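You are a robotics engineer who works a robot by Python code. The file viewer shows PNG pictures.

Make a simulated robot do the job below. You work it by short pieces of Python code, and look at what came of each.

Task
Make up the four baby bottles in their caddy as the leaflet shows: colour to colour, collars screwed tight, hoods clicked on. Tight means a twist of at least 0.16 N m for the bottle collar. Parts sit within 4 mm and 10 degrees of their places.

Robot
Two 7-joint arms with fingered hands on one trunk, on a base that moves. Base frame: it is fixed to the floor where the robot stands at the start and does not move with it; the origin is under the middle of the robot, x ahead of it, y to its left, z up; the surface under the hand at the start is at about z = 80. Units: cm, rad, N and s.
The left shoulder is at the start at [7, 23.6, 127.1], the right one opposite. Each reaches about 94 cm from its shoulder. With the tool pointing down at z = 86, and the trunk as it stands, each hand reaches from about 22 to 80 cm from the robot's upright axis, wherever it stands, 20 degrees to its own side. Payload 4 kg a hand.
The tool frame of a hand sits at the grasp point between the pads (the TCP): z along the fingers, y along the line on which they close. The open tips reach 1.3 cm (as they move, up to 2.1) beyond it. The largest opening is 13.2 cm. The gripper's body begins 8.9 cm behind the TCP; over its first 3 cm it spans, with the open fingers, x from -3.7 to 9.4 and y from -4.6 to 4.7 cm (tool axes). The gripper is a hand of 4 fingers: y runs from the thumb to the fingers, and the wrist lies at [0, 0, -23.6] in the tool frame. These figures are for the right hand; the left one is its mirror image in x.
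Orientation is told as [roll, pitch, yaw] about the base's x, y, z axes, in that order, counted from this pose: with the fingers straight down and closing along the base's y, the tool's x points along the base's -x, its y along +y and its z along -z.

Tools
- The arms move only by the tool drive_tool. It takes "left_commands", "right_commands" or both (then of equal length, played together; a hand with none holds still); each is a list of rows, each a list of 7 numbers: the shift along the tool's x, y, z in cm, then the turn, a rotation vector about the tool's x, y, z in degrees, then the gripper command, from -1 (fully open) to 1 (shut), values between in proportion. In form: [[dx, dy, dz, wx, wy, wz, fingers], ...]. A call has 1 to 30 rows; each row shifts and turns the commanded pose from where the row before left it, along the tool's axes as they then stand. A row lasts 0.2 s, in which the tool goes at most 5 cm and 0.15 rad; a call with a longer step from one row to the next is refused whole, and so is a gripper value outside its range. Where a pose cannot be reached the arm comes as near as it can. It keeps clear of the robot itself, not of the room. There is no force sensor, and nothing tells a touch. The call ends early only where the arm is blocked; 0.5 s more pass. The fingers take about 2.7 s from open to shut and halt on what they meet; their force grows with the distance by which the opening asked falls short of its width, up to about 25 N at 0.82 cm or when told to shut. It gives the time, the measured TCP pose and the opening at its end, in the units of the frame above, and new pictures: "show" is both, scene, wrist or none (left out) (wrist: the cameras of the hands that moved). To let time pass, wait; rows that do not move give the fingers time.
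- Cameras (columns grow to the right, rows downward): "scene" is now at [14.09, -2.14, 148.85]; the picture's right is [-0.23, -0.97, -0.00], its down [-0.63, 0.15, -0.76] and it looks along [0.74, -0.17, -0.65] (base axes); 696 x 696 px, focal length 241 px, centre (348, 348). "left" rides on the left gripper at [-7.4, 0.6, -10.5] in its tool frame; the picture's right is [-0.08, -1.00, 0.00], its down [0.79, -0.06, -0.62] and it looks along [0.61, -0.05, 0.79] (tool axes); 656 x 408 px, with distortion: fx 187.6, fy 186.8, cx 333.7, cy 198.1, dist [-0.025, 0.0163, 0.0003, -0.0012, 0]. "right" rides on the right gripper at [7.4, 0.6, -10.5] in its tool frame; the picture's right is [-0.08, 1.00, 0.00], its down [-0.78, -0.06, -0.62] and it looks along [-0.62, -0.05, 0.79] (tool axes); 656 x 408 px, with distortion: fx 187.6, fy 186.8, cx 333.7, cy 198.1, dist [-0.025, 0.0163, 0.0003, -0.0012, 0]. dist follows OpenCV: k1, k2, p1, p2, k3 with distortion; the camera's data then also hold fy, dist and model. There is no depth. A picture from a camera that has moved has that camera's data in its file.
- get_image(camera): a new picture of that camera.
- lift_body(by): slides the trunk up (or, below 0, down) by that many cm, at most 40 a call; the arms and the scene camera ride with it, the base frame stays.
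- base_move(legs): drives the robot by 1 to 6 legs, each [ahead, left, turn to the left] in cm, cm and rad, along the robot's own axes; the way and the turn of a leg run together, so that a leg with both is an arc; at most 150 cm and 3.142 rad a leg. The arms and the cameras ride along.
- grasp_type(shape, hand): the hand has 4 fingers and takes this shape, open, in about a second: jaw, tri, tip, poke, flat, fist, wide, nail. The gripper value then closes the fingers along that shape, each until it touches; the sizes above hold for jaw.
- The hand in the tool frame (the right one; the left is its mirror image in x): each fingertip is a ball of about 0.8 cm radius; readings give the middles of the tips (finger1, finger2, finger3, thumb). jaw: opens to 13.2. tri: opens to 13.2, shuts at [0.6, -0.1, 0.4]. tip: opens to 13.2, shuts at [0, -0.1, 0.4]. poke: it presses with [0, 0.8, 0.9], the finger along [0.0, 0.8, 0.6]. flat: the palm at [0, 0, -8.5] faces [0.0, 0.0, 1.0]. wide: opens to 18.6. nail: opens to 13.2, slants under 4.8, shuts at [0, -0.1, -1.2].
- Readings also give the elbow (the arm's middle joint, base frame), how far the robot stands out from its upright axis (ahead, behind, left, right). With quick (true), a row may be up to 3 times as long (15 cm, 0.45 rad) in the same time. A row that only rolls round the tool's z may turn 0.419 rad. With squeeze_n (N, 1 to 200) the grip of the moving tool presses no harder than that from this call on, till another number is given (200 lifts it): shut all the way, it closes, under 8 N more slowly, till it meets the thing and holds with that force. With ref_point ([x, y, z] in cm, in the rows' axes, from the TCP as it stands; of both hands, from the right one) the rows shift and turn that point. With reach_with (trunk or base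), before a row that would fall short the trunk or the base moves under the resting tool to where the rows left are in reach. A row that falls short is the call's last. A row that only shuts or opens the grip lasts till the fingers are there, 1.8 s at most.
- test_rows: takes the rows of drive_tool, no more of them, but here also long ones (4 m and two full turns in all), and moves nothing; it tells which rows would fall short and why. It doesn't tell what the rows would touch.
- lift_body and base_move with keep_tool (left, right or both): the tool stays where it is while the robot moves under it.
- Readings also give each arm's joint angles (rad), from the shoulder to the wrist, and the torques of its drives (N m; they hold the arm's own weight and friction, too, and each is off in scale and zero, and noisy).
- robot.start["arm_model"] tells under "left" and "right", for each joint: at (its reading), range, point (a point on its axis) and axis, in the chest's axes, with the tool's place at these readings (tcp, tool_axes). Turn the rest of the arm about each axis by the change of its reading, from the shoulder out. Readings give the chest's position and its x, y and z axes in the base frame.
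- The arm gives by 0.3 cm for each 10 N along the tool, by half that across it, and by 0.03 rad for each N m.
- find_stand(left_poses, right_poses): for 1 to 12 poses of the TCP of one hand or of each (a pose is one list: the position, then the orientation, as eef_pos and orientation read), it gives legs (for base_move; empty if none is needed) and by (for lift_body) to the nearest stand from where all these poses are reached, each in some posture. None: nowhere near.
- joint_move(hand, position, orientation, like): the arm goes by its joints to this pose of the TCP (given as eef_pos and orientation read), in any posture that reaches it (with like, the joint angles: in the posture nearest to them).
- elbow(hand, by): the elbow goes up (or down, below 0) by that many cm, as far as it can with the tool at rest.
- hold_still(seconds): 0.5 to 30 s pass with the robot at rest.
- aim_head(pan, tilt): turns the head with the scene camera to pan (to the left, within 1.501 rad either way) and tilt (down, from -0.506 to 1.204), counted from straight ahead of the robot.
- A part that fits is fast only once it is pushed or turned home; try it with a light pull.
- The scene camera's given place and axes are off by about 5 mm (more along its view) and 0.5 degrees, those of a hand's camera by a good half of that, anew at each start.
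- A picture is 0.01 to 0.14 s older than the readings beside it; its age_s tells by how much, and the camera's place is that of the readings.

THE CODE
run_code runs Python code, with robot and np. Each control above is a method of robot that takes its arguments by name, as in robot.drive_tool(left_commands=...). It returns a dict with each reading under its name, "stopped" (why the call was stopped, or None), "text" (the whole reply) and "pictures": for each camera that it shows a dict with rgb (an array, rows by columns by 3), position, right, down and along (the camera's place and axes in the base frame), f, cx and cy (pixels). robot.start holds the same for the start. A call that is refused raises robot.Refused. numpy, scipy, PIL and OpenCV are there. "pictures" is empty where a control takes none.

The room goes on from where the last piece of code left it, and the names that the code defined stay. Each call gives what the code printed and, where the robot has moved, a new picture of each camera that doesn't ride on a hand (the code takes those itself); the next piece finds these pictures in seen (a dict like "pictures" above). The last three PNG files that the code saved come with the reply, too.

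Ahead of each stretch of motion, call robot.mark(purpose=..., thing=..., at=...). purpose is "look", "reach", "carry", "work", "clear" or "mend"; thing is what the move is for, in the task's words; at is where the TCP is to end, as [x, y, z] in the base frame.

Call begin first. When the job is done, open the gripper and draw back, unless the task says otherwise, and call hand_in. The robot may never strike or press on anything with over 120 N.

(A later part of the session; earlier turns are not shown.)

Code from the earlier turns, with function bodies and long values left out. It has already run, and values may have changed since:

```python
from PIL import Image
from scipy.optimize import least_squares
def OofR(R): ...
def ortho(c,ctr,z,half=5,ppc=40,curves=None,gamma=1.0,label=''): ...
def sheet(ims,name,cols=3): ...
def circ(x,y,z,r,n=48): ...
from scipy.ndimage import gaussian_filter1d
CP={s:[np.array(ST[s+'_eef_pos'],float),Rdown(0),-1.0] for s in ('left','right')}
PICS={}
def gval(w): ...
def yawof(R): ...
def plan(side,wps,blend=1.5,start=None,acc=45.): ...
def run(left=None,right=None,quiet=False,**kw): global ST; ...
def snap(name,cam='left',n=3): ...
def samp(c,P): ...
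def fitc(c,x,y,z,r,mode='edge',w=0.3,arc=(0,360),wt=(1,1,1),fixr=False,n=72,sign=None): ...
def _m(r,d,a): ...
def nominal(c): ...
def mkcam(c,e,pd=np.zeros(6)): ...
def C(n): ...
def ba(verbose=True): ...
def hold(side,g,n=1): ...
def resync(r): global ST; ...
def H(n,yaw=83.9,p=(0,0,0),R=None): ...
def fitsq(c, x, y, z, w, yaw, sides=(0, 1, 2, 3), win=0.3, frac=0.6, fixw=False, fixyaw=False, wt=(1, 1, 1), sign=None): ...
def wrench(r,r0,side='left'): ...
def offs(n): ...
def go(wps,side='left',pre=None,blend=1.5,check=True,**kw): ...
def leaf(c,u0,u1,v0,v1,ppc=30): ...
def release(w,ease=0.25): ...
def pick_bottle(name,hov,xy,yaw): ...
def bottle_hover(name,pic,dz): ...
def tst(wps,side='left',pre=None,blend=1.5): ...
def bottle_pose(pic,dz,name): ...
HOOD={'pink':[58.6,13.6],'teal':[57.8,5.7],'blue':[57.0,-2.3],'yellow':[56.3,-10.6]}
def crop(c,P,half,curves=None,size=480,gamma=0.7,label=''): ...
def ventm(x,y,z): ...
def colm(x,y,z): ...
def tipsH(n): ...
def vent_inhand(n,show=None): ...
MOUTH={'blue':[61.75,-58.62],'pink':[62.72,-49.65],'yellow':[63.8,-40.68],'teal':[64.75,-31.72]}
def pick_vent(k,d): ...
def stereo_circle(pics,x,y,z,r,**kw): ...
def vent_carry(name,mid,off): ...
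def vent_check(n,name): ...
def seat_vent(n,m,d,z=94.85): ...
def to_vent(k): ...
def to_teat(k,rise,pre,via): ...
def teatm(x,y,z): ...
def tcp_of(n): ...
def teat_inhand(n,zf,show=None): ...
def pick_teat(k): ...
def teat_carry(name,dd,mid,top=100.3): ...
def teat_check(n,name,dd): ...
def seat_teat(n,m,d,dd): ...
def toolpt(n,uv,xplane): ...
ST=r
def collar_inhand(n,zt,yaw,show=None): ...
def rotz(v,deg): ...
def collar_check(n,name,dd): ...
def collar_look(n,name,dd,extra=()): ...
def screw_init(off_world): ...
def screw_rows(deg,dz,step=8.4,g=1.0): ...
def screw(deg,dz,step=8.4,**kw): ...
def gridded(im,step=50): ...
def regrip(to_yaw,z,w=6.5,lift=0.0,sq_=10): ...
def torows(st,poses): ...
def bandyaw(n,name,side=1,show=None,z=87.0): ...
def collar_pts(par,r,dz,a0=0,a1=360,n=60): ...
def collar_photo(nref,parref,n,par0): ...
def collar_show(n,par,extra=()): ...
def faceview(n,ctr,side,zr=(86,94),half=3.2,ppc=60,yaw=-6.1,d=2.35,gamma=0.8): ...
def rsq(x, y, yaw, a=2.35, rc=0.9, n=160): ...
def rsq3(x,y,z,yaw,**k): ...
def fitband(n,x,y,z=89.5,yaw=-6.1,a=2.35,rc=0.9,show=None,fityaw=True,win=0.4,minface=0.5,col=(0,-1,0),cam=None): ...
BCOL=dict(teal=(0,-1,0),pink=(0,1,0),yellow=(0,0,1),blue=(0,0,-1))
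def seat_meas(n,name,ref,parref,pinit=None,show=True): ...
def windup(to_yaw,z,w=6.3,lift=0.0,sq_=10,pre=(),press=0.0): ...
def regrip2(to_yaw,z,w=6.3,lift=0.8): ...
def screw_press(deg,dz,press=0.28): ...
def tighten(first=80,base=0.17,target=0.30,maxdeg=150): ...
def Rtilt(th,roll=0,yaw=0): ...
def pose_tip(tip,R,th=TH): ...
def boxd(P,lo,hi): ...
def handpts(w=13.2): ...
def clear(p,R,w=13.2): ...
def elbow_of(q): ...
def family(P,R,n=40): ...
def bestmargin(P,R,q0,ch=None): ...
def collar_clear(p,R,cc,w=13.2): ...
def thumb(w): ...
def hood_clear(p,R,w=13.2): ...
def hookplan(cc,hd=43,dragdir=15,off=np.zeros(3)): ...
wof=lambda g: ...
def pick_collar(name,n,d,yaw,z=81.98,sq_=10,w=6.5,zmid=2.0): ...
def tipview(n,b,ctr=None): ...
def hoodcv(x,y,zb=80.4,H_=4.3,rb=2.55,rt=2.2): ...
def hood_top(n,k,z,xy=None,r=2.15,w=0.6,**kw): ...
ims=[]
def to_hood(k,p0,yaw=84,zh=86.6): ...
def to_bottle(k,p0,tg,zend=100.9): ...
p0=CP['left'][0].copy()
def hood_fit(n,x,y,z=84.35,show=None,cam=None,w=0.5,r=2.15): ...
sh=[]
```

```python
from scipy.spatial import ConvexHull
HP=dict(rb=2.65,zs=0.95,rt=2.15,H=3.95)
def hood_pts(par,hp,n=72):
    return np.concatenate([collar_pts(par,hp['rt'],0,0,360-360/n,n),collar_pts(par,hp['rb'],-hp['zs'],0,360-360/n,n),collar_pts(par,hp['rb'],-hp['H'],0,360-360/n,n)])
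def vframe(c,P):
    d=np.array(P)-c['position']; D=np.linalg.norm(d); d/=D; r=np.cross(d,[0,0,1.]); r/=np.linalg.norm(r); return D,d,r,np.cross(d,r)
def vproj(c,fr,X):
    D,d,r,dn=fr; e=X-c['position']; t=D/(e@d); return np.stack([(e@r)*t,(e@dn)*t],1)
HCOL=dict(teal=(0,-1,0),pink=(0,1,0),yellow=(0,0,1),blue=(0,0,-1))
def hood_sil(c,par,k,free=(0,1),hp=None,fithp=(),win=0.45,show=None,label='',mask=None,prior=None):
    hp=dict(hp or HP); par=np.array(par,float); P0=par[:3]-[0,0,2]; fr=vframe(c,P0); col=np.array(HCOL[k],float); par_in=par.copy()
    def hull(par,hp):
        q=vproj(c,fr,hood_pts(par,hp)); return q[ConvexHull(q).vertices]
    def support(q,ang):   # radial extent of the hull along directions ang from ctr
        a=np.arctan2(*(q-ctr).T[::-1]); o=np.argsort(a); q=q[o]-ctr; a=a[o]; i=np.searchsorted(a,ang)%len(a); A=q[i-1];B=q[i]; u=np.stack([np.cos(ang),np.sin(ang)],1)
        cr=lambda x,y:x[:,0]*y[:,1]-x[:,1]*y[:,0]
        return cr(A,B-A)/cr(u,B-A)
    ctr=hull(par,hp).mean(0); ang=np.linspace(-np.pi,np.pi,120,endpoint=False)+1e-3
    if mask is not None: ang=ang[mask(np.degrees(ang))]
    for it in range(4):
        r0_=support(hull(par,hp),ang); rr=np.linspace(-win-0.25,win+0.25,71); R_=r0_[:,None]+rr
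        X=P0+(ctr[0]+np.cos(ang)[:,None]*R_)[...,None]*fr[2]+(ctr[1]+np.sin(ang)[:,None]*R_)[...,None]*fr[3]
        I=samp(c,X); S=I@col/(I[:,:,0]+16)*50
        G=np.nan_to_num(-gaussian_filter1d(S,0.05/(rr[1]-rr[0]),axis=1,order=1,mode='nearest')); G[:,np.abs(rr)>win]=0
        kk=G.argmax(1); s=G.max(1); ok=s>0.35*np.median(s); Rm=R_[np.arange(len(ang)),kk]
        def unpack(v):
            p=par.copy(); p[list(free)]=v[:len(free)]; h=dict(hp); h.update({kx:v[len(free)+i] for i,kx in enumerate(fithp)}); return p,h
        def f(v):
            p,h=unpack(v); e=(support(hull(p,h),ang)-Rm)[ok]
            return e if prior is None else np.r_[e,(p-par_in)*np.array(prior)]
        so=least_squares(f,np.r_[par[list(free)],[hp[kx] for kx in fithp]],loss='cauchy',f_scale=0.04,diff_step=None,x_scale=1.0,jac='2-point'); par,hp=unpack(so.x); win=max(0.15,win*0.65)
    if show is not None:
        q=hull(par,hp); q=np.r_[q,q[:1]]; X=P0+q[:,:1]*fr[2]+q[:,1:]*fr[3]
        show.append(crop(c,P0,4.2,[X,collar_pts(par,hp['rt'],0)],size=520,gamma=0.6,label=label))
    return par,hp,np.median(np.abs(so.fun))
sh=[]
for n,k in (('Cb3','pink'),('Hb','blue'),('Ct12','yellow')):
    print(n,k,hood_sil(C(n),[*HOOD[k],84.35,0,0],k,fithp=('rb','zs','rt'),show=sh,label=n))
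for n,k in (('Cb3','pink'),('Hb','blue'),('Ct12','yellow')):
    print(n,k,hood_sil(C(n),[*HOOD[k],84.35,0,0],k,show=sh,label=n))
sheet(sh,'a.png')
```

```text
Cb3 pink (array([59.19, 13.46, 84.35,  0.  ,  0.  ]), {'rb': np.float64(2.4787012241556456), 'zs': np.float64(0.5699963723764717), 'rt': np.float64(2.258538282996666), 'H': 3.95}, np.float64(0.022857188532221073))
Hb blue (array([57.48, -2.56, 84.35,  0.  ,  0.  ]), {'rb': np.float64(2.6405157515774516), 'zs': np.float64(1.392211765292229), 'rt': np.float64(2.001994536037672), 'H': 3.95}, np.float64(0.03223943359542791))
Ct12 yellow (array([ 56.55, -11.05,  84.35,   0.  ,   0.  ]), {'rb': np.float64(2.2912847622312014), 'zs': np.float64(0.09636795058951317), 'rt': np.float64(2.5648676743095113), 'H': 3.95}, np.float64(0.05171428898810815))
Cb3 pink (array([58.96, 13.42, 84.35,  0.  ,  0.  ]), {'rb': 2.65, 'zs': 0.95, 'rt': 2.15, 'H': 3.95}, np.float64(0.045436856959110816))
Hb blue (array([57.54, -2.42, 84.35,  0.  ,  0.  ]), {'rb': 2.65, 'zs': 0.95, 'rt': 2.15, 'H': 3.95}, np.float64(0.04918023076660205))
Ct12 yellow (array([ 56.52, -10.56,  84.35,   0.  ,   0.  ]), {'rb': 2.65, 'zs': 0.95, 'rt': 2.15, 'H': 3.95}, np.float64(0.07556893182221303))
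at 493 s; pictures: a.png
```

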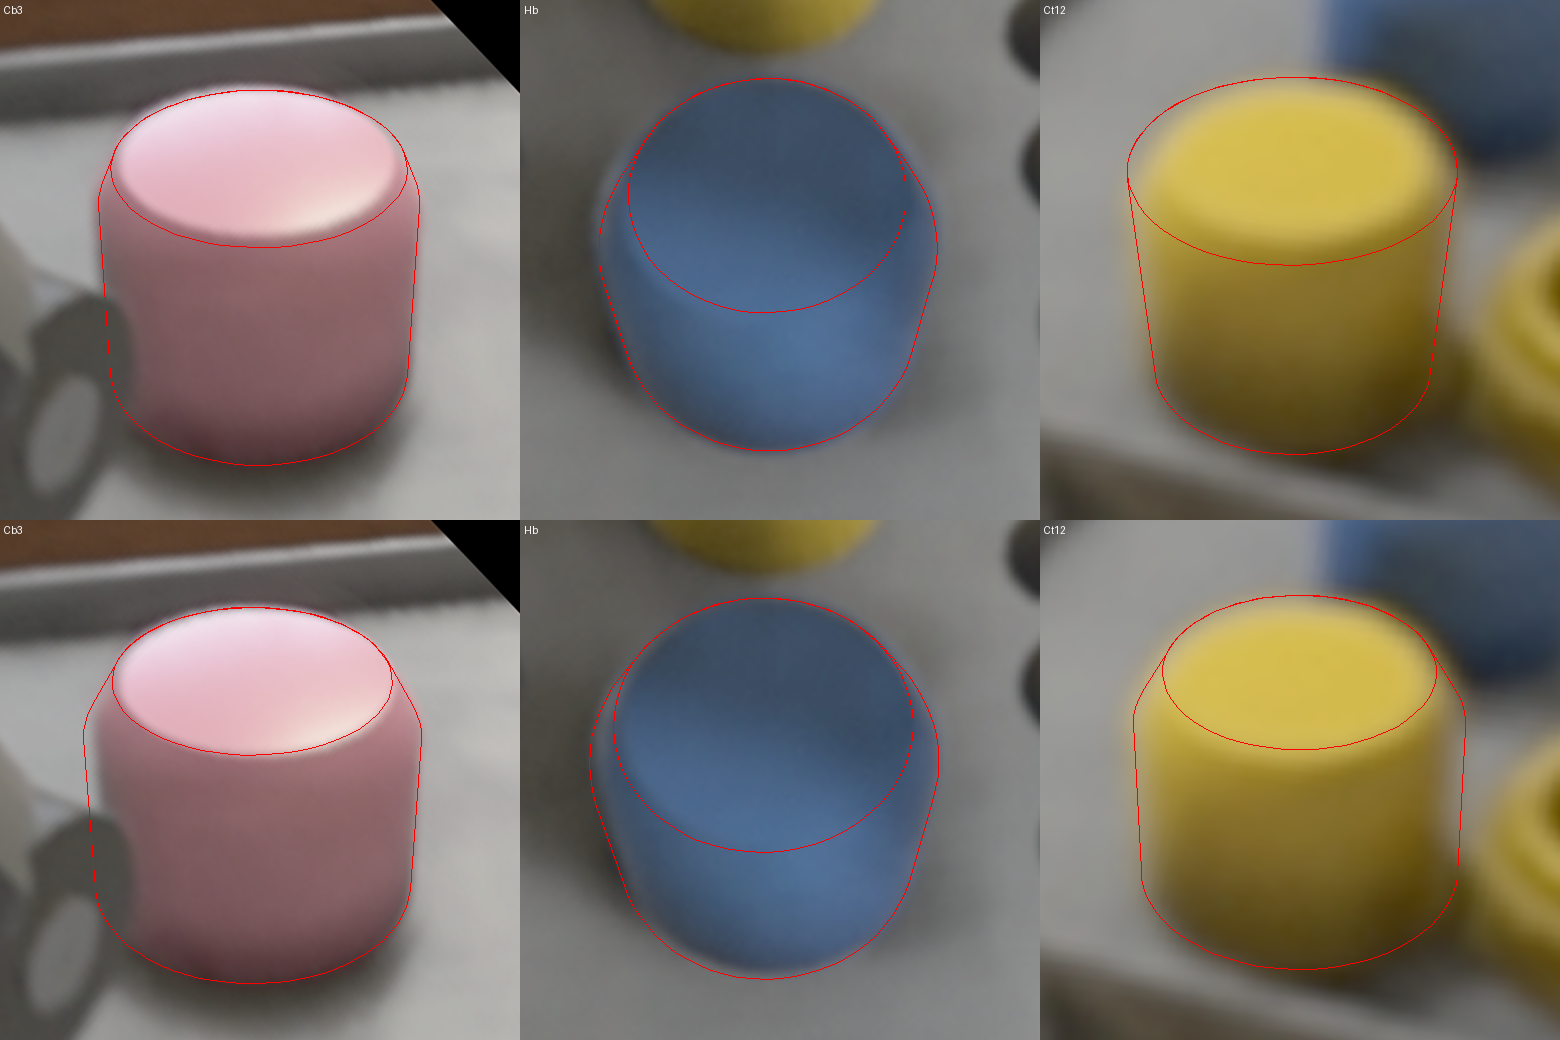

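```python
HP.update(rb=2.6,zs=0.9,rt=2.13)
def pick_hood(k,n,d,yaw=84,z=83.0,sq_=10):
    o=offs(n); o[2]*=0.92
    g=np.r_[np.array(d[:2])-rotz([0.06,0.13],yaw-180),z]-o; r0=ST
    pp=plan('left',[dict(p=g+[0,0,2.0],v=6),dict(p=g,v=5)],blend=0.3)
    r=run(left=pp+[(pp[-1][0],pp[-1][1],1.0)]*3,squeeze_n=sq_); print(r['left_fingertips'],wrench(r,r0))
    snap(n+'g'); zt=84.35-tcp_of(n+'g')[2]; sh=[]
    a=hood_sil(H(n+'g',180),[0.08,0.15,zt,0,0],k,show=sh,label='g')[0]
    robot.mark(purpose='carry',thing=k+' hood',at=[*MOUTH[k],96.5])
    r=go([dict(p=g+[0.1,0,2.5],v=7)],blend=0); print(r['left_fingertips'])
    snap(n+'u'); b=hood_sil(H(n+'u',180),a,k,show=sh,label='u')[0]; print('in hand',a,b); sheet(sh,'a.png'); return b
hb=pick_hood('blue','Hb',[57.5,-2.47])
```

```text
left t 495.5 pos [57.32 -2.41 82.98] yaw 84.1 err [ 0.07  0.09 -0.77] [-0.29 -0.03  0.05] w 4.33 stop None
   q [1.499, 1.539, -2.328, 2.147, -0.824, -0.414, -0.901] tq [7.78, 2.42, 5.72, 2.9, -0.11, -0.16, 0.18] chest z 134.82 elbow [48.02, 17.82, 132.53]
[[-2.36, 2.03, 0.57], [0.03, 3.35, 0.52], [2.31, 2.14, 0.55], [0.01, -3.69, 0.41]] [-1.32  1.88 -0.01 -0.6  -0.44 -0.02]
left t 496.4 pos [57.4  -2.36 85.48] yaw 84.1 err [ 0.05  0.14 -0.77] [-0.29 -0.03  0.05] w 4.11 stop None
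   q [1.539, 1.604, -2.267, 2.204, -0.939, -0.401, -0.878] tq [7.49, 1.95, 6.5, 2.92, -0.08, -0.05, 0.2] chest z 134.82 elbow [45.96, 18.61, 132.65]
[[-2.36, 2.03, 0.57], [0.07, 3.21, 0.47], [2.26, 2.14, 0.47], [-0.01, -3.39, 0.32]]
in hand [0.07 0.23 1.37 0.   0.  ] [0.1  0.14 1.37 0.   0.  ]
at 496 s; pictures: scene, a.png
```

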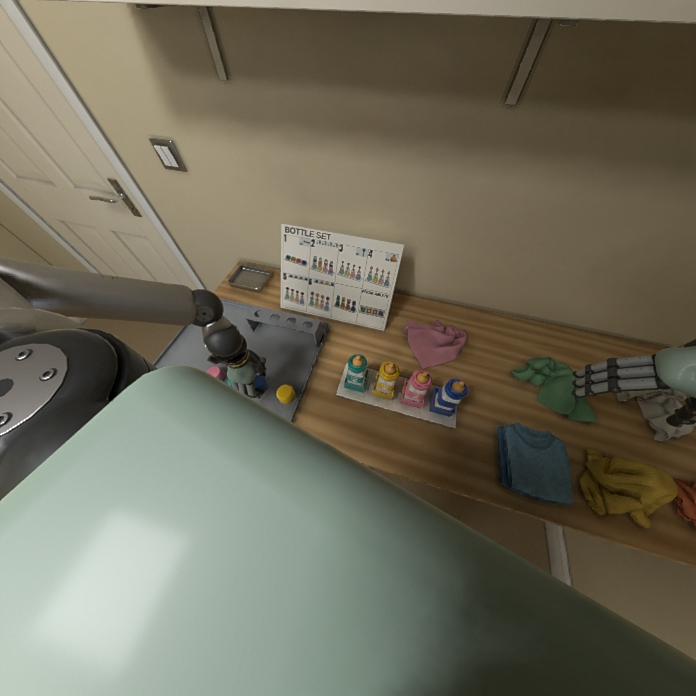

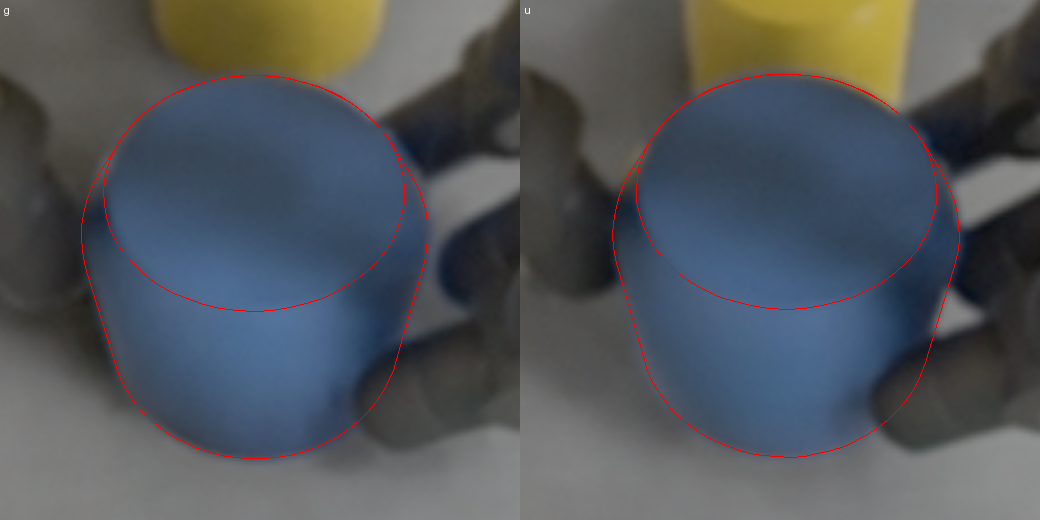

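```python
def hood_check(n,k,hd,ctr=None,right=False,zc=94.55):
    snap(n); c_=C(n); t=tcp_of(n); yw=yawof(PICS[n]['tR']); ctr=MOUTH[k] if ctr is None else ctr; sh=[]
    hc=t[:2]+rotz(hd[:2],yw-180)
    v,e=fitband(n,*ctr,z=89.05,col=BCOL[k])
    cb,e2=fitc(c_,*ctr,92.12,2.6,arc=(yw-45,yw+45),fixr=True,w=0.4,n=40,sign=tuple(np.array([1,0,0])-np.array(HCOL[k])))
    print('tcp',t,'offs',offs(n),'hood',hc,'bottom %.2f'%(t[2]+hd[2]-3.95),'\nband',v,'collar bottom edge',cb[:2],'%.3f'%e2)
    cv=[circ(hc[0],hc[1],zc,2.2),circ(hc[0],hc[1],zc-0.69,2.68),circ(hc[0],hc[1],zc-2.48,2.62),circ(hc[0],hc[1],t[2]+hd[2]-3.95,2.6),rsq3(hc[0],hc[1],89.05,-6.1)]
    sh=[crop(c_,[hc[0],hc[1],93],3.6,cv,size=540,gamma=0.6,label=n),crop(c_,[hc[0],hc[1],93],3.6,size=540,gamma=0.6)]
    if right: snap(n+'r','right'); sh.append(crop(C(n+'r'),[hc[0],hc[1],95.5],4.5,size=540,gamma=0.7))
    sheet(sh,'a.png'); return hc,v,cb
p=CP['left'][0].copy()
tg=np.array([61.65,-58.63])-rotz(hb[:2],84-180)-np.array([-0.05,0.1])
wps=to_bottle('blue',p,tg,zend=100.7)
r=go(wps,blend=0.7)
hc,v,cb=hood_check('Hb1','blue',hb,right=True)
```

```text
left t 501.1 pos [ 61.55 -58.51 100.14] yaw 84.1 err [-0.02  0.11 -0.56] [-0.18 -0.04  0.05] w 4.11 stop None
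   q [1.778, -0.105, -1.941, 1.478, -1.194, 0.236, 0.248] tq [22.6, 3.49, 7.96, -1.61, 0.05, -0.12, 0.15] chest z 134.84 elbow [63.36, -31.16, 141.06]
tcp [ 61.61 -58.51 100.18] offs [ 0.04  0.11 -0.52] hood [ 61.74 -58.62] bottom 97.60 
band [ 61.7  -58.58  -5.82] collar bottom edge [ 61.75 -58.58] 0.022
at 501 s; pictures: scene, a.png
```

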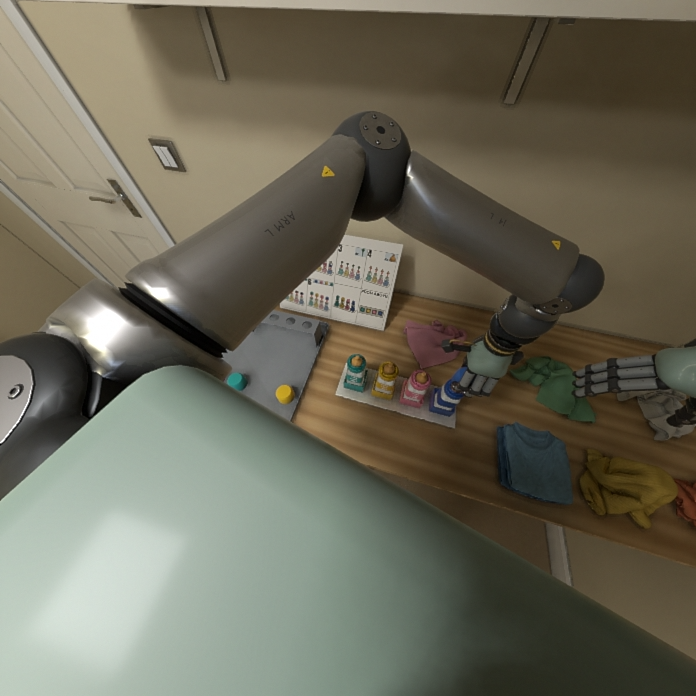

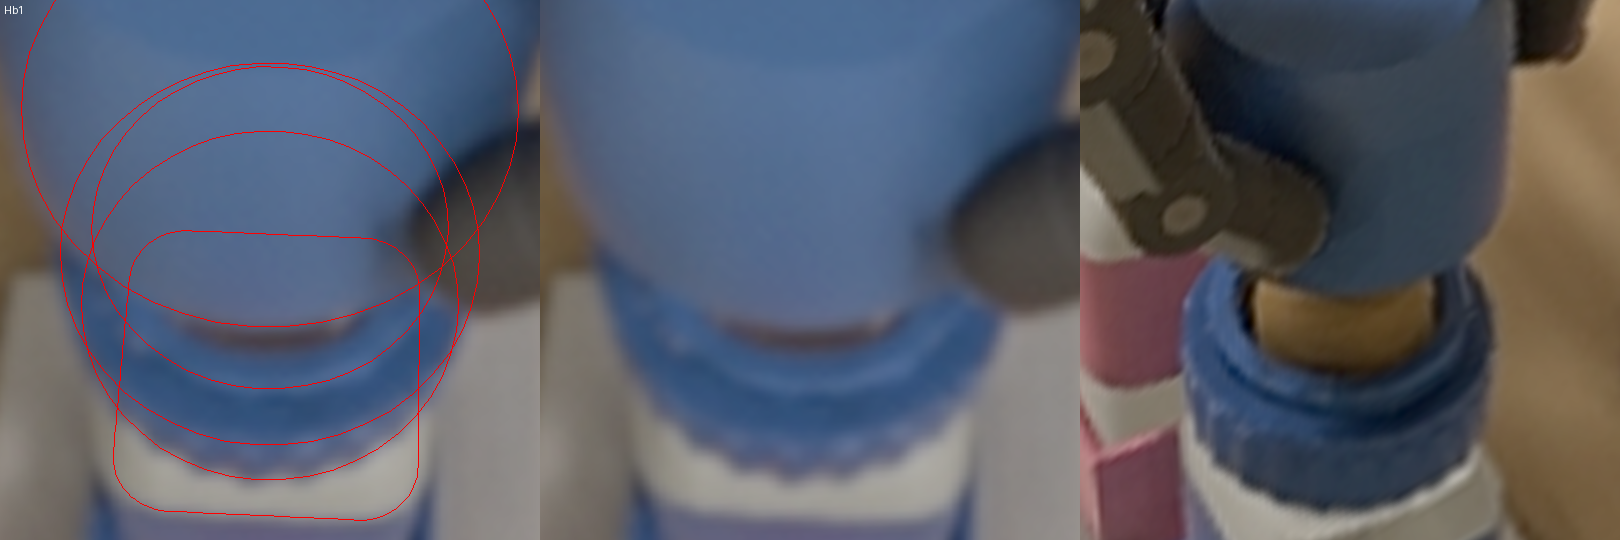

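```python
def hood_state(n,k,hd,ref,right=False,free=(0,1,2),show=True):
    snap(n); t=tcp_of(n); sh=[]
    par,_,e=hood_sil(H(n,180),hd,k,free=free,show=sh,label=n,mask=lambda a:(a<25)|(a>155),prior=[.3,.3,0.02,0.01,0.01])
    print('tcp',t,'cmd z %.2f'%CP['left'][0][2],'in hand',par,'%.3f'%e,'top %.2f'%(t[2]+par[2]),'F',wrench(ST,ref)[:3],ST['left_fingertips'])
    sh.append(crop(C(n),[t[0],t[1],94.5],3.6,size=520,gamma=0.6))
    if right: snap(n+'r','right'); sh.append(crop(C(n+'r'),[*MOUTH[k],95.5],4.5,size=520,gamma=0.7))
    sheet(sh,'a.png'); return par
p=CP['left'][0].copy(); tg=p[:2]+[-0.02,0.03]; r0=ST
r=go([dict(p=[tg[0],tg[1],98.1],v=5),dict(p=[tg[0],tg[1],97.0],v=1.8)],blend=0)
par=hood_state('Hb2','blue',hb,r0,right=True)
```

```text
left t 502.6 pos [ 61.56 -58.39  96.58] yaw 84.1 err [ 0.01  0.2  -0.42] [-0.3  -0.14  0.05] w 4.11 stop None
   q [1.714, -0.119, -1.981, 1.447, -1.157, 0.187, 0.234] tq [20.77, 2.18, 7.3, -1.64, 0.0, -0.08, 0.13] chest z 134.85 elbow [63.29, -31.38, 138.65]
tcp [ 61.52 -58.46  96.58] cmd z 97.00 in hand [0.2  0.2  1.28 0.   0.  ] 0.034 top 97.85 F [-0.34 -1.55 -3.54] [[-2.26, 1.84, 0.48], [0.02, 3.12, 0.55], [2.26, 2.05, 0.47], [-0.01, -3.39, 0.32]]
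at 503 s; pictures: scene, a.png
```

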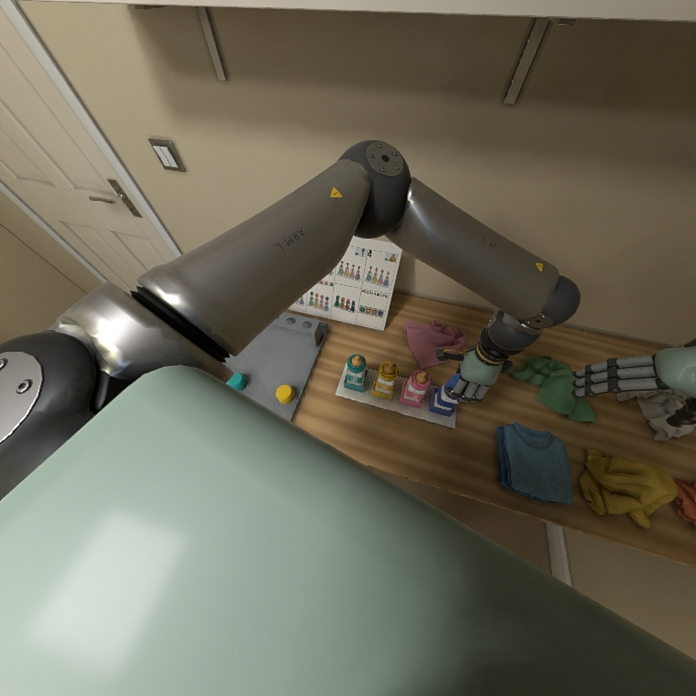

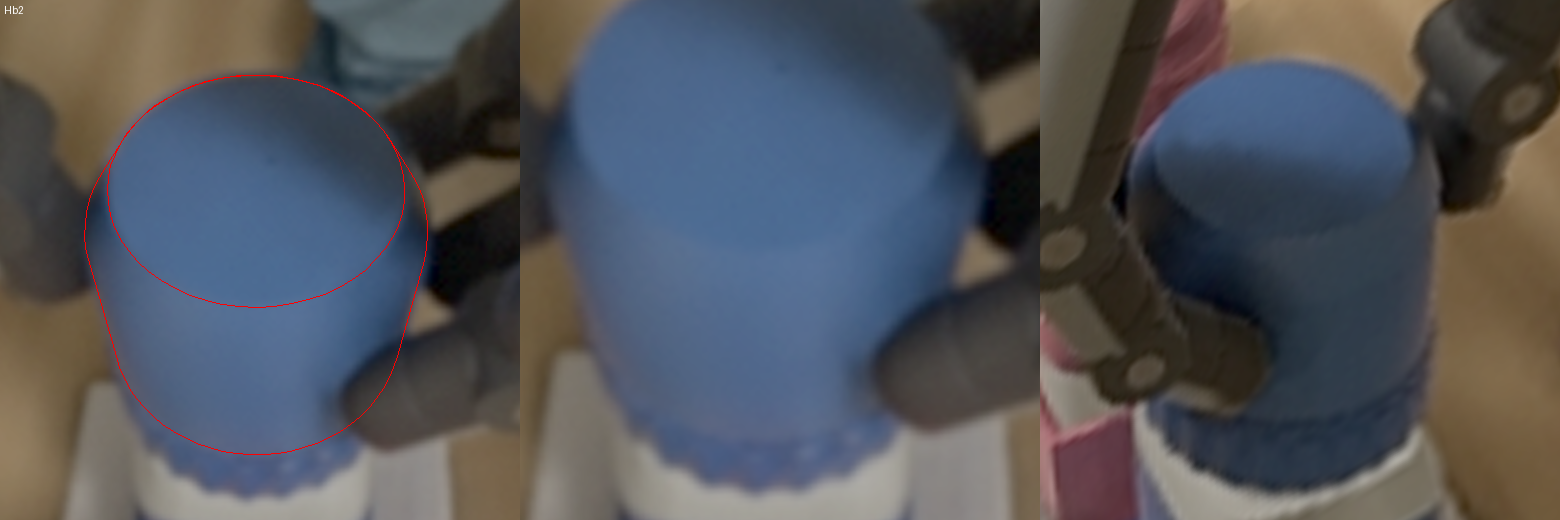

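```python
robot.mark(purpose='work',thing='blue hood',at=[61.6,-58.55,96.3])
p=CP['left'][0].copy()
r=go([dict(p=[p[0],p[1]-0.05,96.4],v=1.2)],blend=0,squeeze_n=20)
par=hood_state('Hb3','blue',hb,r0,right=True)
```

```text
left t 503.4 pos [ 61.5  -58.52  96.53] yaw 84.2 err [-0.05  0.12  0.13] [-0.24 -0.09  0.17] w 4.07 stop None
   q [1.71, -0.122, -1.983, 1.442, -1.155, 0.183, 0.234] tq [15.77, 1.51, 5.47, -0.13, 0.53, 0.03, 0.19] chest z 134.79 elbow [63.44, -31.45, 138.17]
tcp [ 61.47 -58.52  96.54] cmd z 96.40 in hand [0.17 0.21 1.42 0.   0.  ] 0.032 top 97.96 F [ -2.41  -1.72 -13.88] [[-2.24, 1.82, 0.49], [0.02, 2.99, 0.41], [2.29, 1.94, 0.43], [-0.01, -3.39, 0.32]]
at 503 s; pictures: scene, a.png
```

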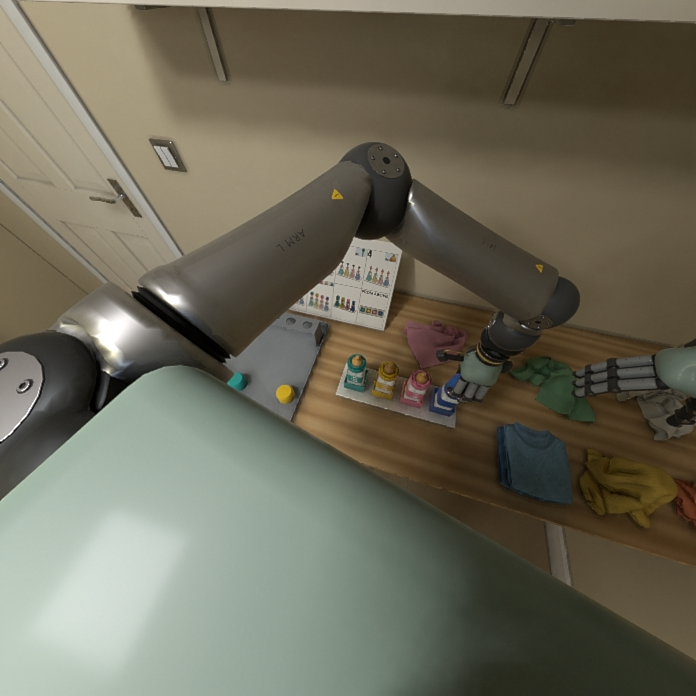

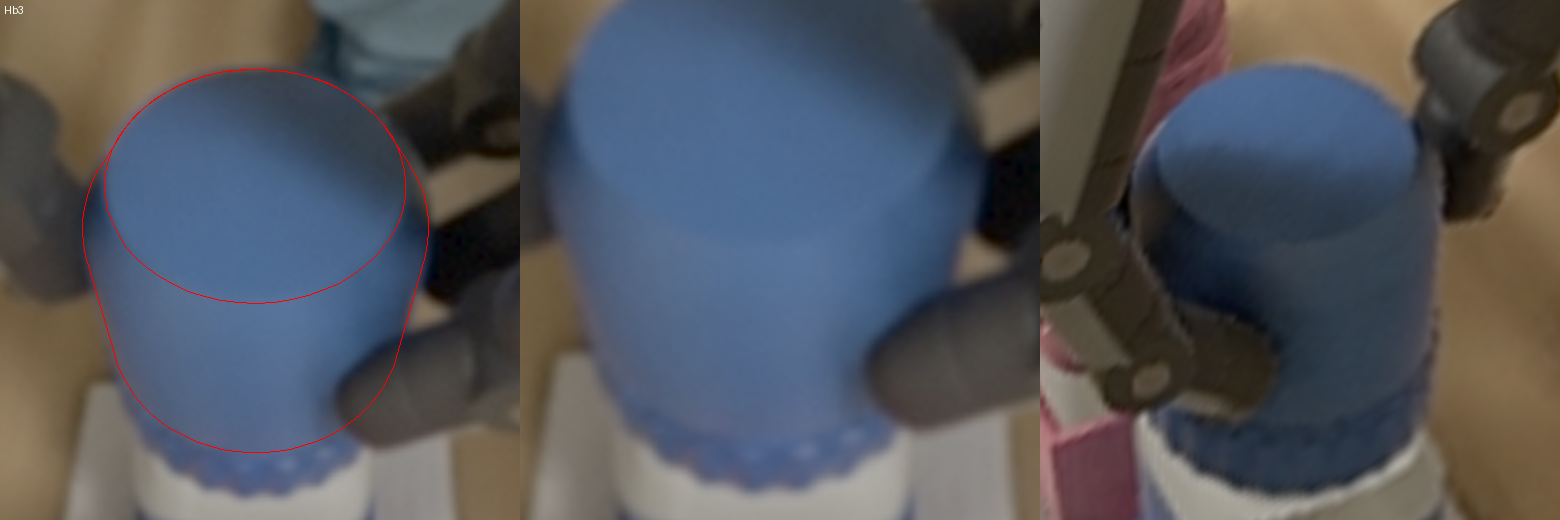

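```python
p=CP['left'][0].copy()
r=go([dict(p=[p[0],p[1],95.8],v=1.2)],blend=0,squeeze_n=25)
par=hood_state('Hb4','blue',hb,r0,right=True)
def rtop(n,k,z0=97.9):
    c_=C(n); v,e=fitc(c_,*MOUTH[k],z0,2.13,w=0.5,fixr=True,wt=(1,0.5,0.5),arc=(-60,150)); return v,e
for n in ('Hb2r','Hb3r','Hb4r'): print(n,rtop(n,'blue'))
sheet([crop(C(n),[61.7,-58.6,95],4.0,size=520,gamma=0.55,label=n) for n in ('Hb2r','Hb3r','Hb4r')],'b.png')
```

```text
left t 504.3 pos [ 61.62 -58.55  96.45] yaw 84.1 err [0.07 0.09 0.65] [-0.6  -0.23  0.11] w 4.05 stop None
   q [1.707, -0.124, -1.986, 1.433, -1.152, 0.183, 0.229] tq [11.42, 0.39, 2.11, -0.69, 0.77, -0.3, 0.1] chest z 134.78 elbow [63.34, -31.58, 138.35]
tcp [ 61.57 -58.53  96.43] cmd z 95.80 in hand [0.17 0.22 1.5  0.   0.  ] 0.026 top 97.93 F [  0.23  -5.08 -26.84] [[-2.24, 1.82, 0.49], [0.02, 2.99, 0.41], [2.33, 1.88, 0.4], [-0.01, -3.39, 0.32]]
Hb2r (array([ 61.69, -58.19,  97.9 ,   2.13]), np.float64(0.012077585092138854))
Hb3r (array([ 61.69, -58.3 ,  97.9 ,   2.13]), np.float64(0.012843411670974803))
Hb4r (array([ 61.67, -58.49,  97.9 ,   2.13]), np.float64(0.013849627840846424))
at 504 s; pictures: scene, a.png, b.png
```

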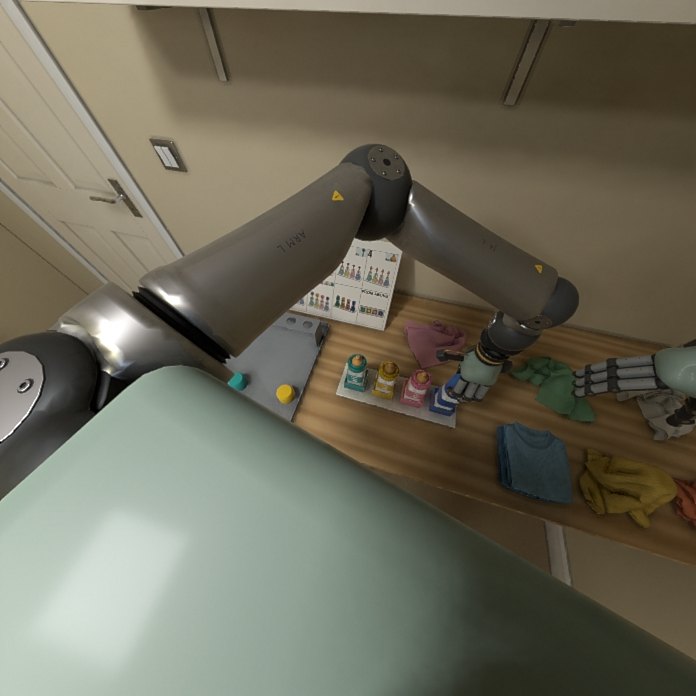

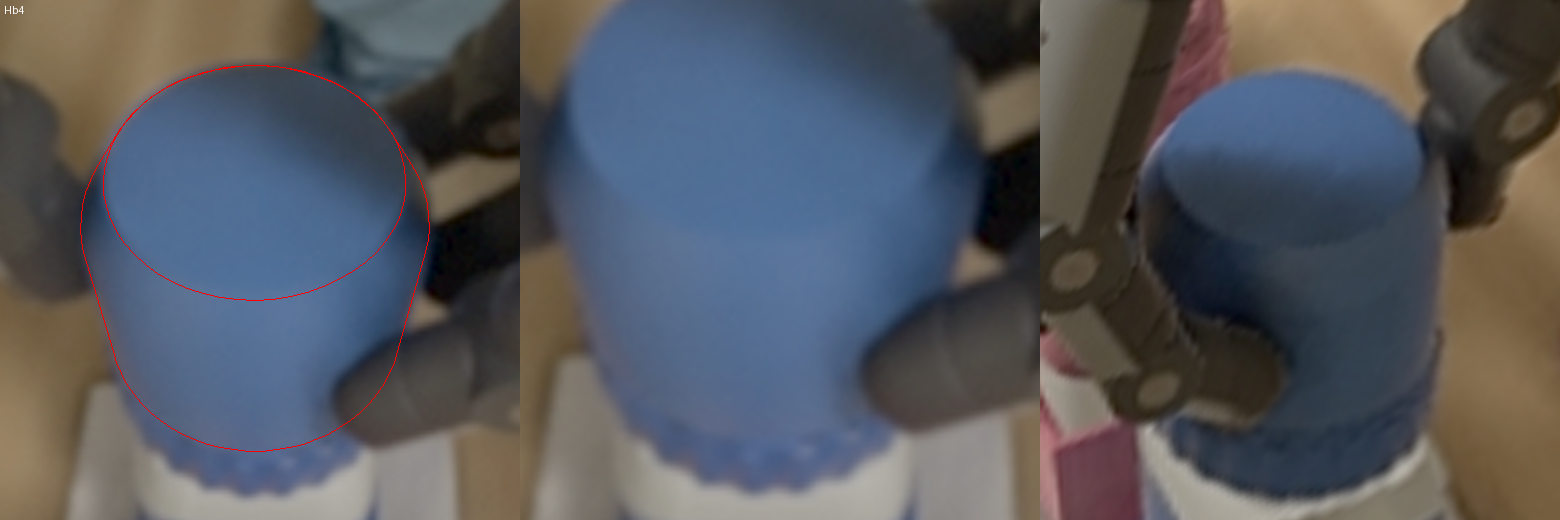

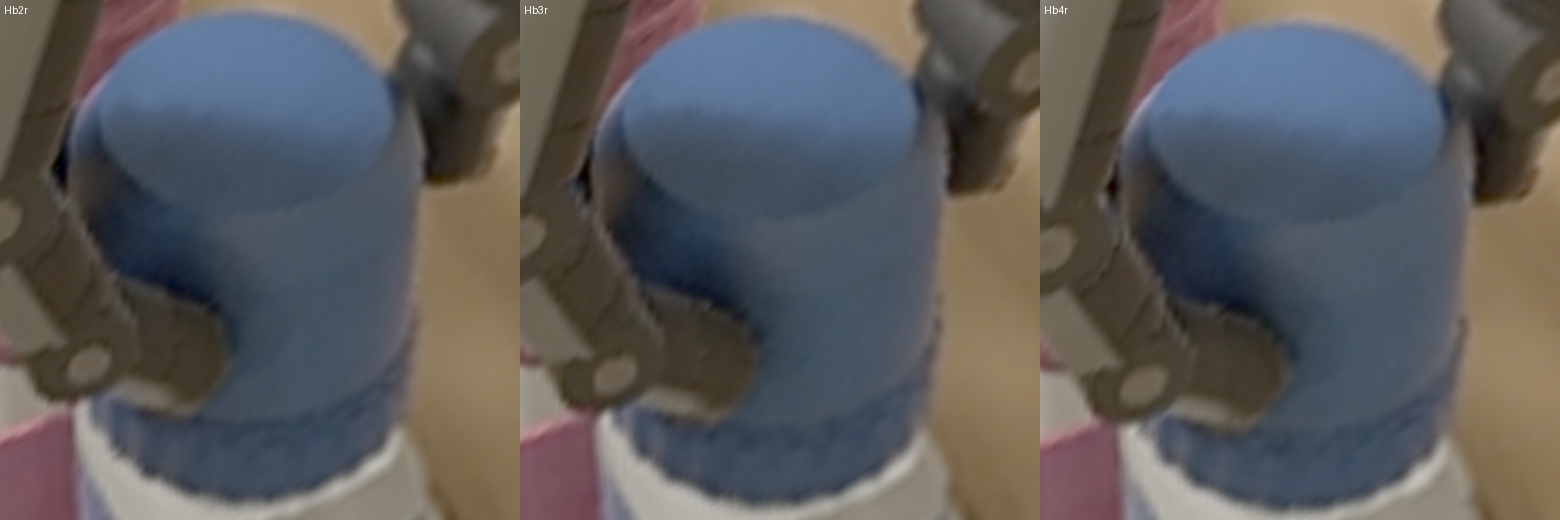

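```python
p=CP['left'][0].copy()
r=go([dict(p=[p[0],p[1],97.65],v=3)],blend=0)
par=hood_state('Hb5','blue',hb,r0,right=True)
sheet([crop(C(n),[61.7,-58.6,93.5],6.0,size=620,gamma=0.55,label=n) for n in ('Hb2r','Hb5r')],'b.png')
```

```text
left t 505.5 pos [ 61.6  -58.45  97.12] yaw 83.9 err [ 0.05  0.19 -0.53] [-0.23 -0.03 -0.06] w 3.97 stop None
   q [1.742, -0.12, -1.991, 1.461, -1.143, 0.211, 0.25] tq [22.88, 3.29, 8.48, -1.9, -0.13, -0.05, 0.21] chest z 134.61 elbow [63.27, -31.32, 139.1]
tcp [ 61.54 -58.44  97.11] cmd z 97.65 in hand [0.21 0.19 1.32 0.   0.  ] 0.028 top 98.43 F [-0.16 -0.25  1.77] [[-2.24, 1.82, 0.49], [-0.07, 2.95, 0.48], [2.29, 1.91, 0.44], [-0.05, -3.3, 0.32]]
at 505 s; pictures: scene, a.png, b.png
```

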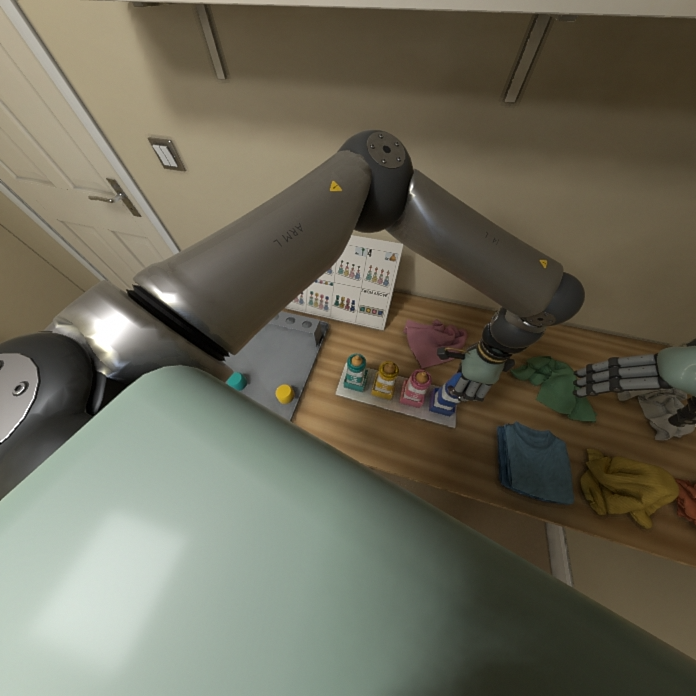

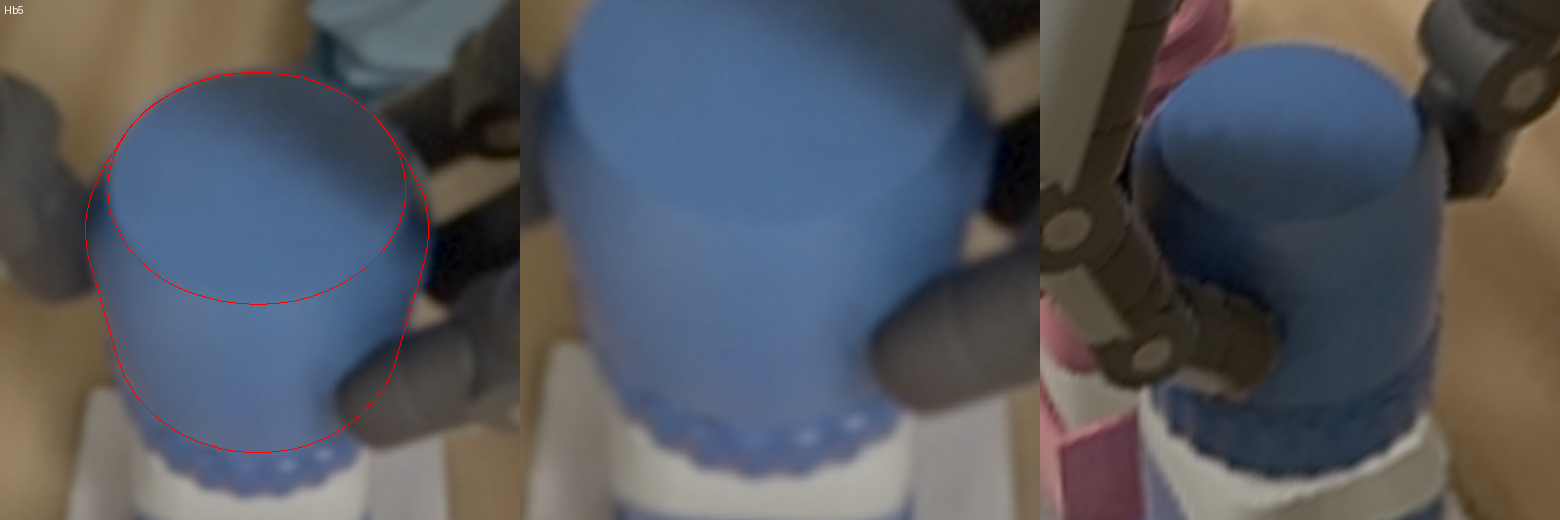

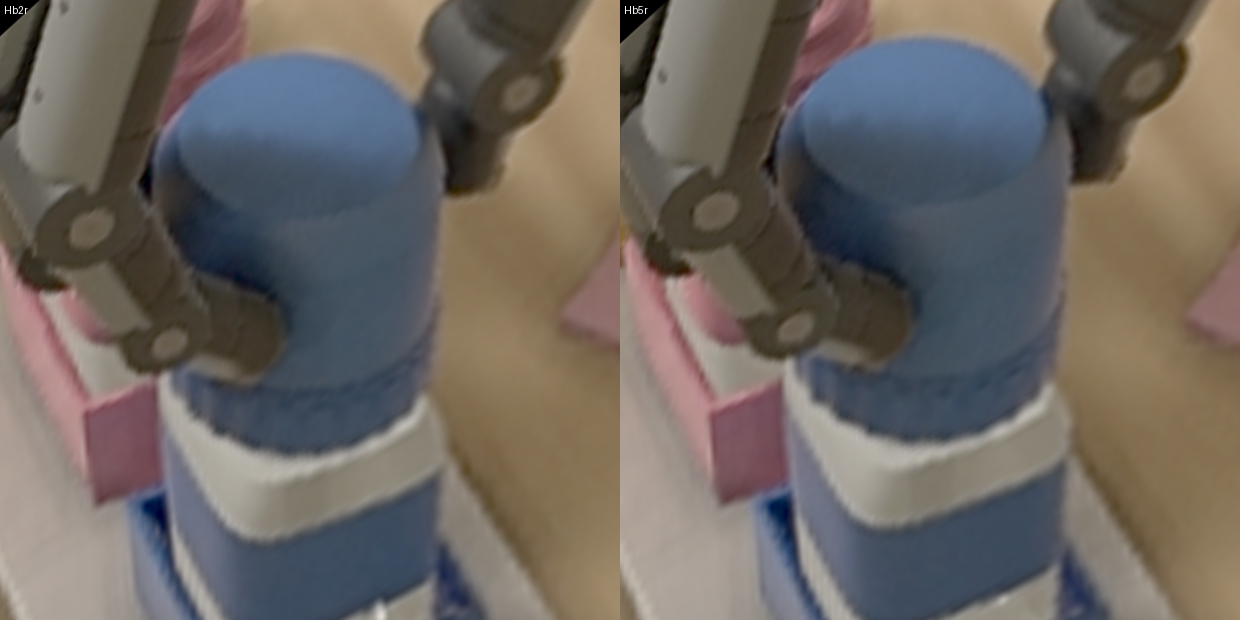

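```python
def to_hood(k,p0,yaw=84,zh=86.9):
    h=HOOD[k]; w=[dict(p=[p0[0],p0[1],101.0],v=14)]
    if p0[1]<-45: w.append(dict(p=[64,-40,101.3],yaw=yaw,v=28))
    w+=[dict(p=[66,-25,100.4],yaw=yaw,v=28,g=gval(6.8))]
    if k=='yellow': w+=[dict(p=[62,-14,92],v=24),dict(p=[h[0]+1.5,h[1]-0.5,88.6],v=18)]
    elif k=='blue': w+=[dict(p=[63.5,-11,93.5],v=26),dict(p=[h[0]+1.2,h[1]-1.5,88.8],v=20)]
    else: w+=[dict(p=[64.5,-9,94],v=28),dict(p=[h[0]+1.0,h[1]-2.5,89.4],v=24)]
    return w+[dict(p=[h[0],h[1],zh],v=10)]
def set_down_and_go(k,nxt,zc):
    p,R,g=CP['left']; q=np.array([p[0],p[1],zc])
    robot.mark(purpose='clear',thing=k+' hood',at=[p[0],p[1],101])
    r=run(left=plan('left',[dict(p=q,v=2.5)],blend=0)+[(q,R,gval(6.5))],quiet=True,squeeze_n=10); print(r['left_eef_pos'],r['left_width'])
    if nxt:
        robot.mark(purpose='reach',thing=nxt+' hood',at=[*HOOD[nxt],83.0])
        return go(to_hood(nxt,q),blend=1.0)
r=set_down_and_go('blue','pink',96.95)
snap('Hp'); sh=[]; d=hood_sil(C('Hp'),[*HOOD['pink'],84.35,0,0],'pink',show=sh)[0]; print(d,offs('Hp')); hood_fit('Hp',*HOOD['pink'],show=sh)
snap('R43','right'); sh.append(crop(C('R43'),[61.7,-58.6,91],9.0,size=520,gamma=0.6)); sheet(sh,'a.png')
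```

```text
[61.46, -58.44, 96.46] 6.63
left t 512.9 pos [59.1  13.67 86.06] yaw 83.9 err [ 0.15  0.12 -0.84] [-0.35 -0.02 -0.06] w 6.72 stop None
   q [1.59, 1.897, -2.189, 1.878, -0.993, -0.173, -1.414] tq [2.46, 0.38, 7.4, 0.9, -0.09, -0.21, 0.18] chest z 135.02 elbow [36.34, 20.88, 132.99]
[59.11 13.41 84.35  0.    0.  ] [ 0.06  0.18 -0.79]
Hp hood top [59.13 13.94 84.35  2.55] 0.044
at 513 s; pictures: scene, a.png
```

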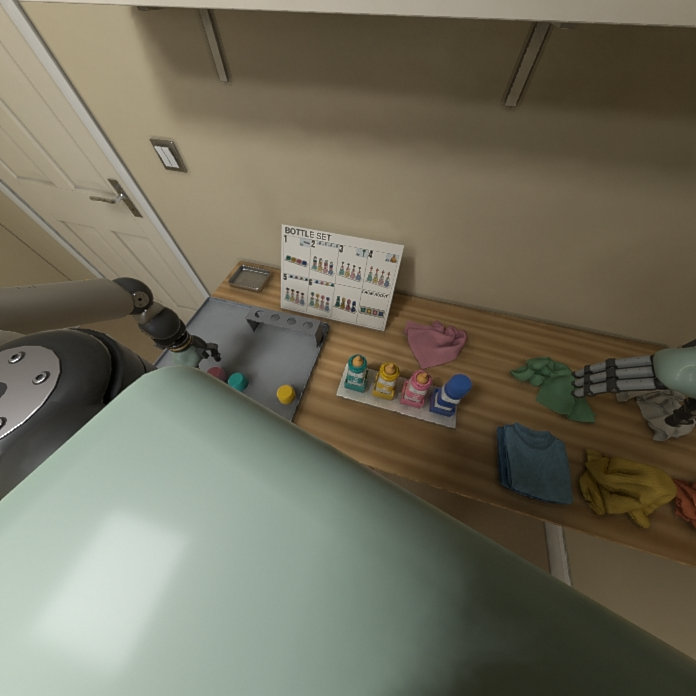

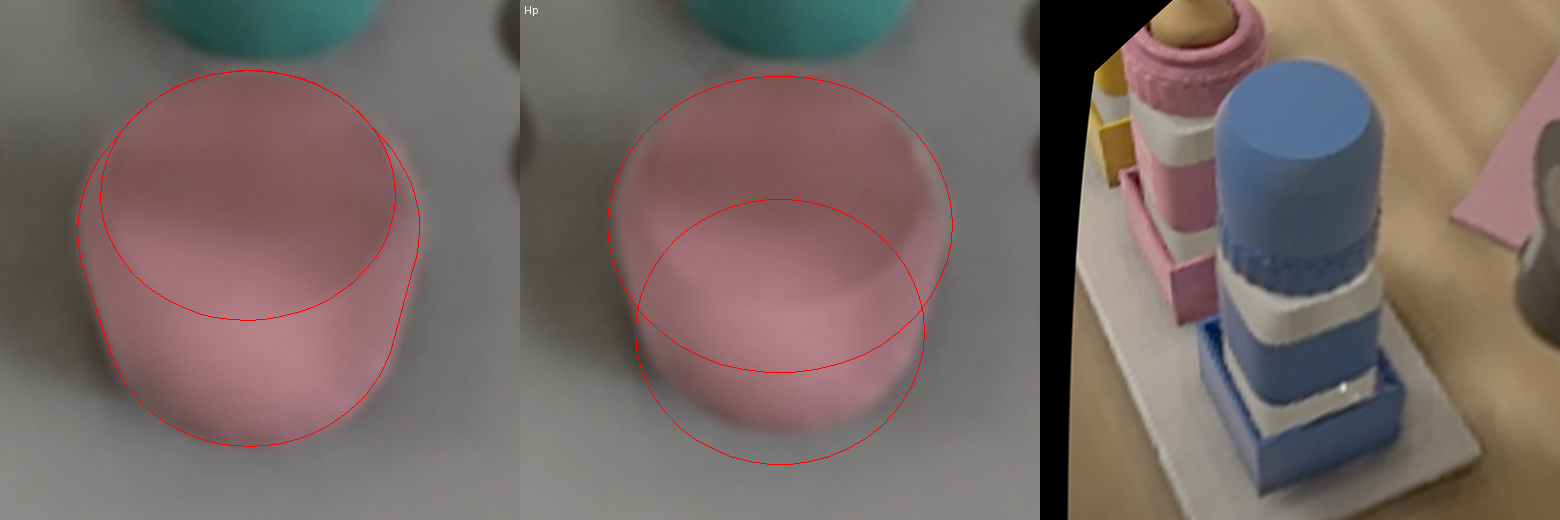

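```python
def pick_carry(k,n,d,ctr,yaw=84,z=83.0):
    o=offs(n); o[2]*=0.92
    g=np.r_[np.array(d[:2])-rotz([0.06,0.13],yaw-180),z]-o; r0=ST
    pp=plan('left',[dict(p=g+[0,0,2.0],v=6),dict(p=g,v=5)],blend=0.3)
    r=run(left=pp+[(pp[-1][0],pp[-1][1],1.0)]*3,squeeze_n=10); print(r['left_fingertips'])
    snap(n+'g'); zt=84.35-tcp_of(n+'g')[2]; sh=[]
    a=hood_sil(H(n+'g',180),[0.08,0.15,zt,0,0],k,show=sh,label='g')[0]; print('in hand',a)
    assert 3.8<r['left_width']<4.7 and abs(a[0])<0.4 and abs(a[1])<0.5
    robot.mark(purpose='carry',thing=k+' hood',at=[*MOUTH[k],96.5])
    tg=np.array(ctr)-rotz([0.1,0.14],yaw-180)-np.array([0.0,0.1])
    r=go(to_bottle(k,g,tg,zend=100.7),blend=0.7); print(r['left_fingertips'])
    snap(n+'u'); b=hood_sil(H(n+'u',180),[0.1,0.14,zt,0,0],k,show=sh,label='u',mask=lambda a:(a<25)|(a>155))[0]; print('in hand',b); sheet(sh,'b.png'); return b
hp_=pick_carry('pink','Hp',d,(62.75,-49.55))
hc,v,cb=hood_check('Hp1','pink',hp_)
```

```text
left t 516.0 pos [58.95 13.46 82.9 ] yaw 83.9 err [ 0.02  0.15 -0.83] [-0.35 -0.02 -0.06] w 4.25 stop None
   q [1.497, 1.81, -2.244, 1.833, -0.836, -0.154, -1.389] tq [3.9, 3.02, 6.85, 0.75, -0.06, -0.17, 0.17] chest z 134.87 elbow [39.18, 20.32, 133.26]
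[[-2.32, 1.86, 0.53], [-0.01, 3.24, 0.54], [2.31, 1.99, 0.5], [0.01, -3.7, 0.34]]
in hand [0.04 0.35 1.42 0.   0.  ]
left t 520.5 pos [ 62.46 -49.64 100.36] yaw 83.9 err [-0.16 -0.1  -0.34] [-0.23 -0.03 -0.06] w 3.89 stop None
   q [1.778, 0.154, -1.918, 1.78, -1.218, 0.131, 0.272] tq [22.43, 2.49, 8.45, -1.77, 0.05, -0.15, 0.11] chest z 134.85 elbow [66.61, -22.76, 141.15]
[[-2.34, 1.79, 0.42], [0.02, 2.92, 0.52], [2.35, 2.09, 0.45], [-0.02, -3.4, 0.34]]
in hand [0.22 0.22 1.42 0.   0.  ]
tcp [ 62.46 -49.63 100.36] offs [-0.16 -0.1  -0.34] hood [ 62.66 -49.88] bottom 97.83 
band [ 62.83 -49.51  -6.43] collar bottom edge [ 62.83 -49.48] 0.015
at 520 s; pictures: scene, b.png, a.png
```

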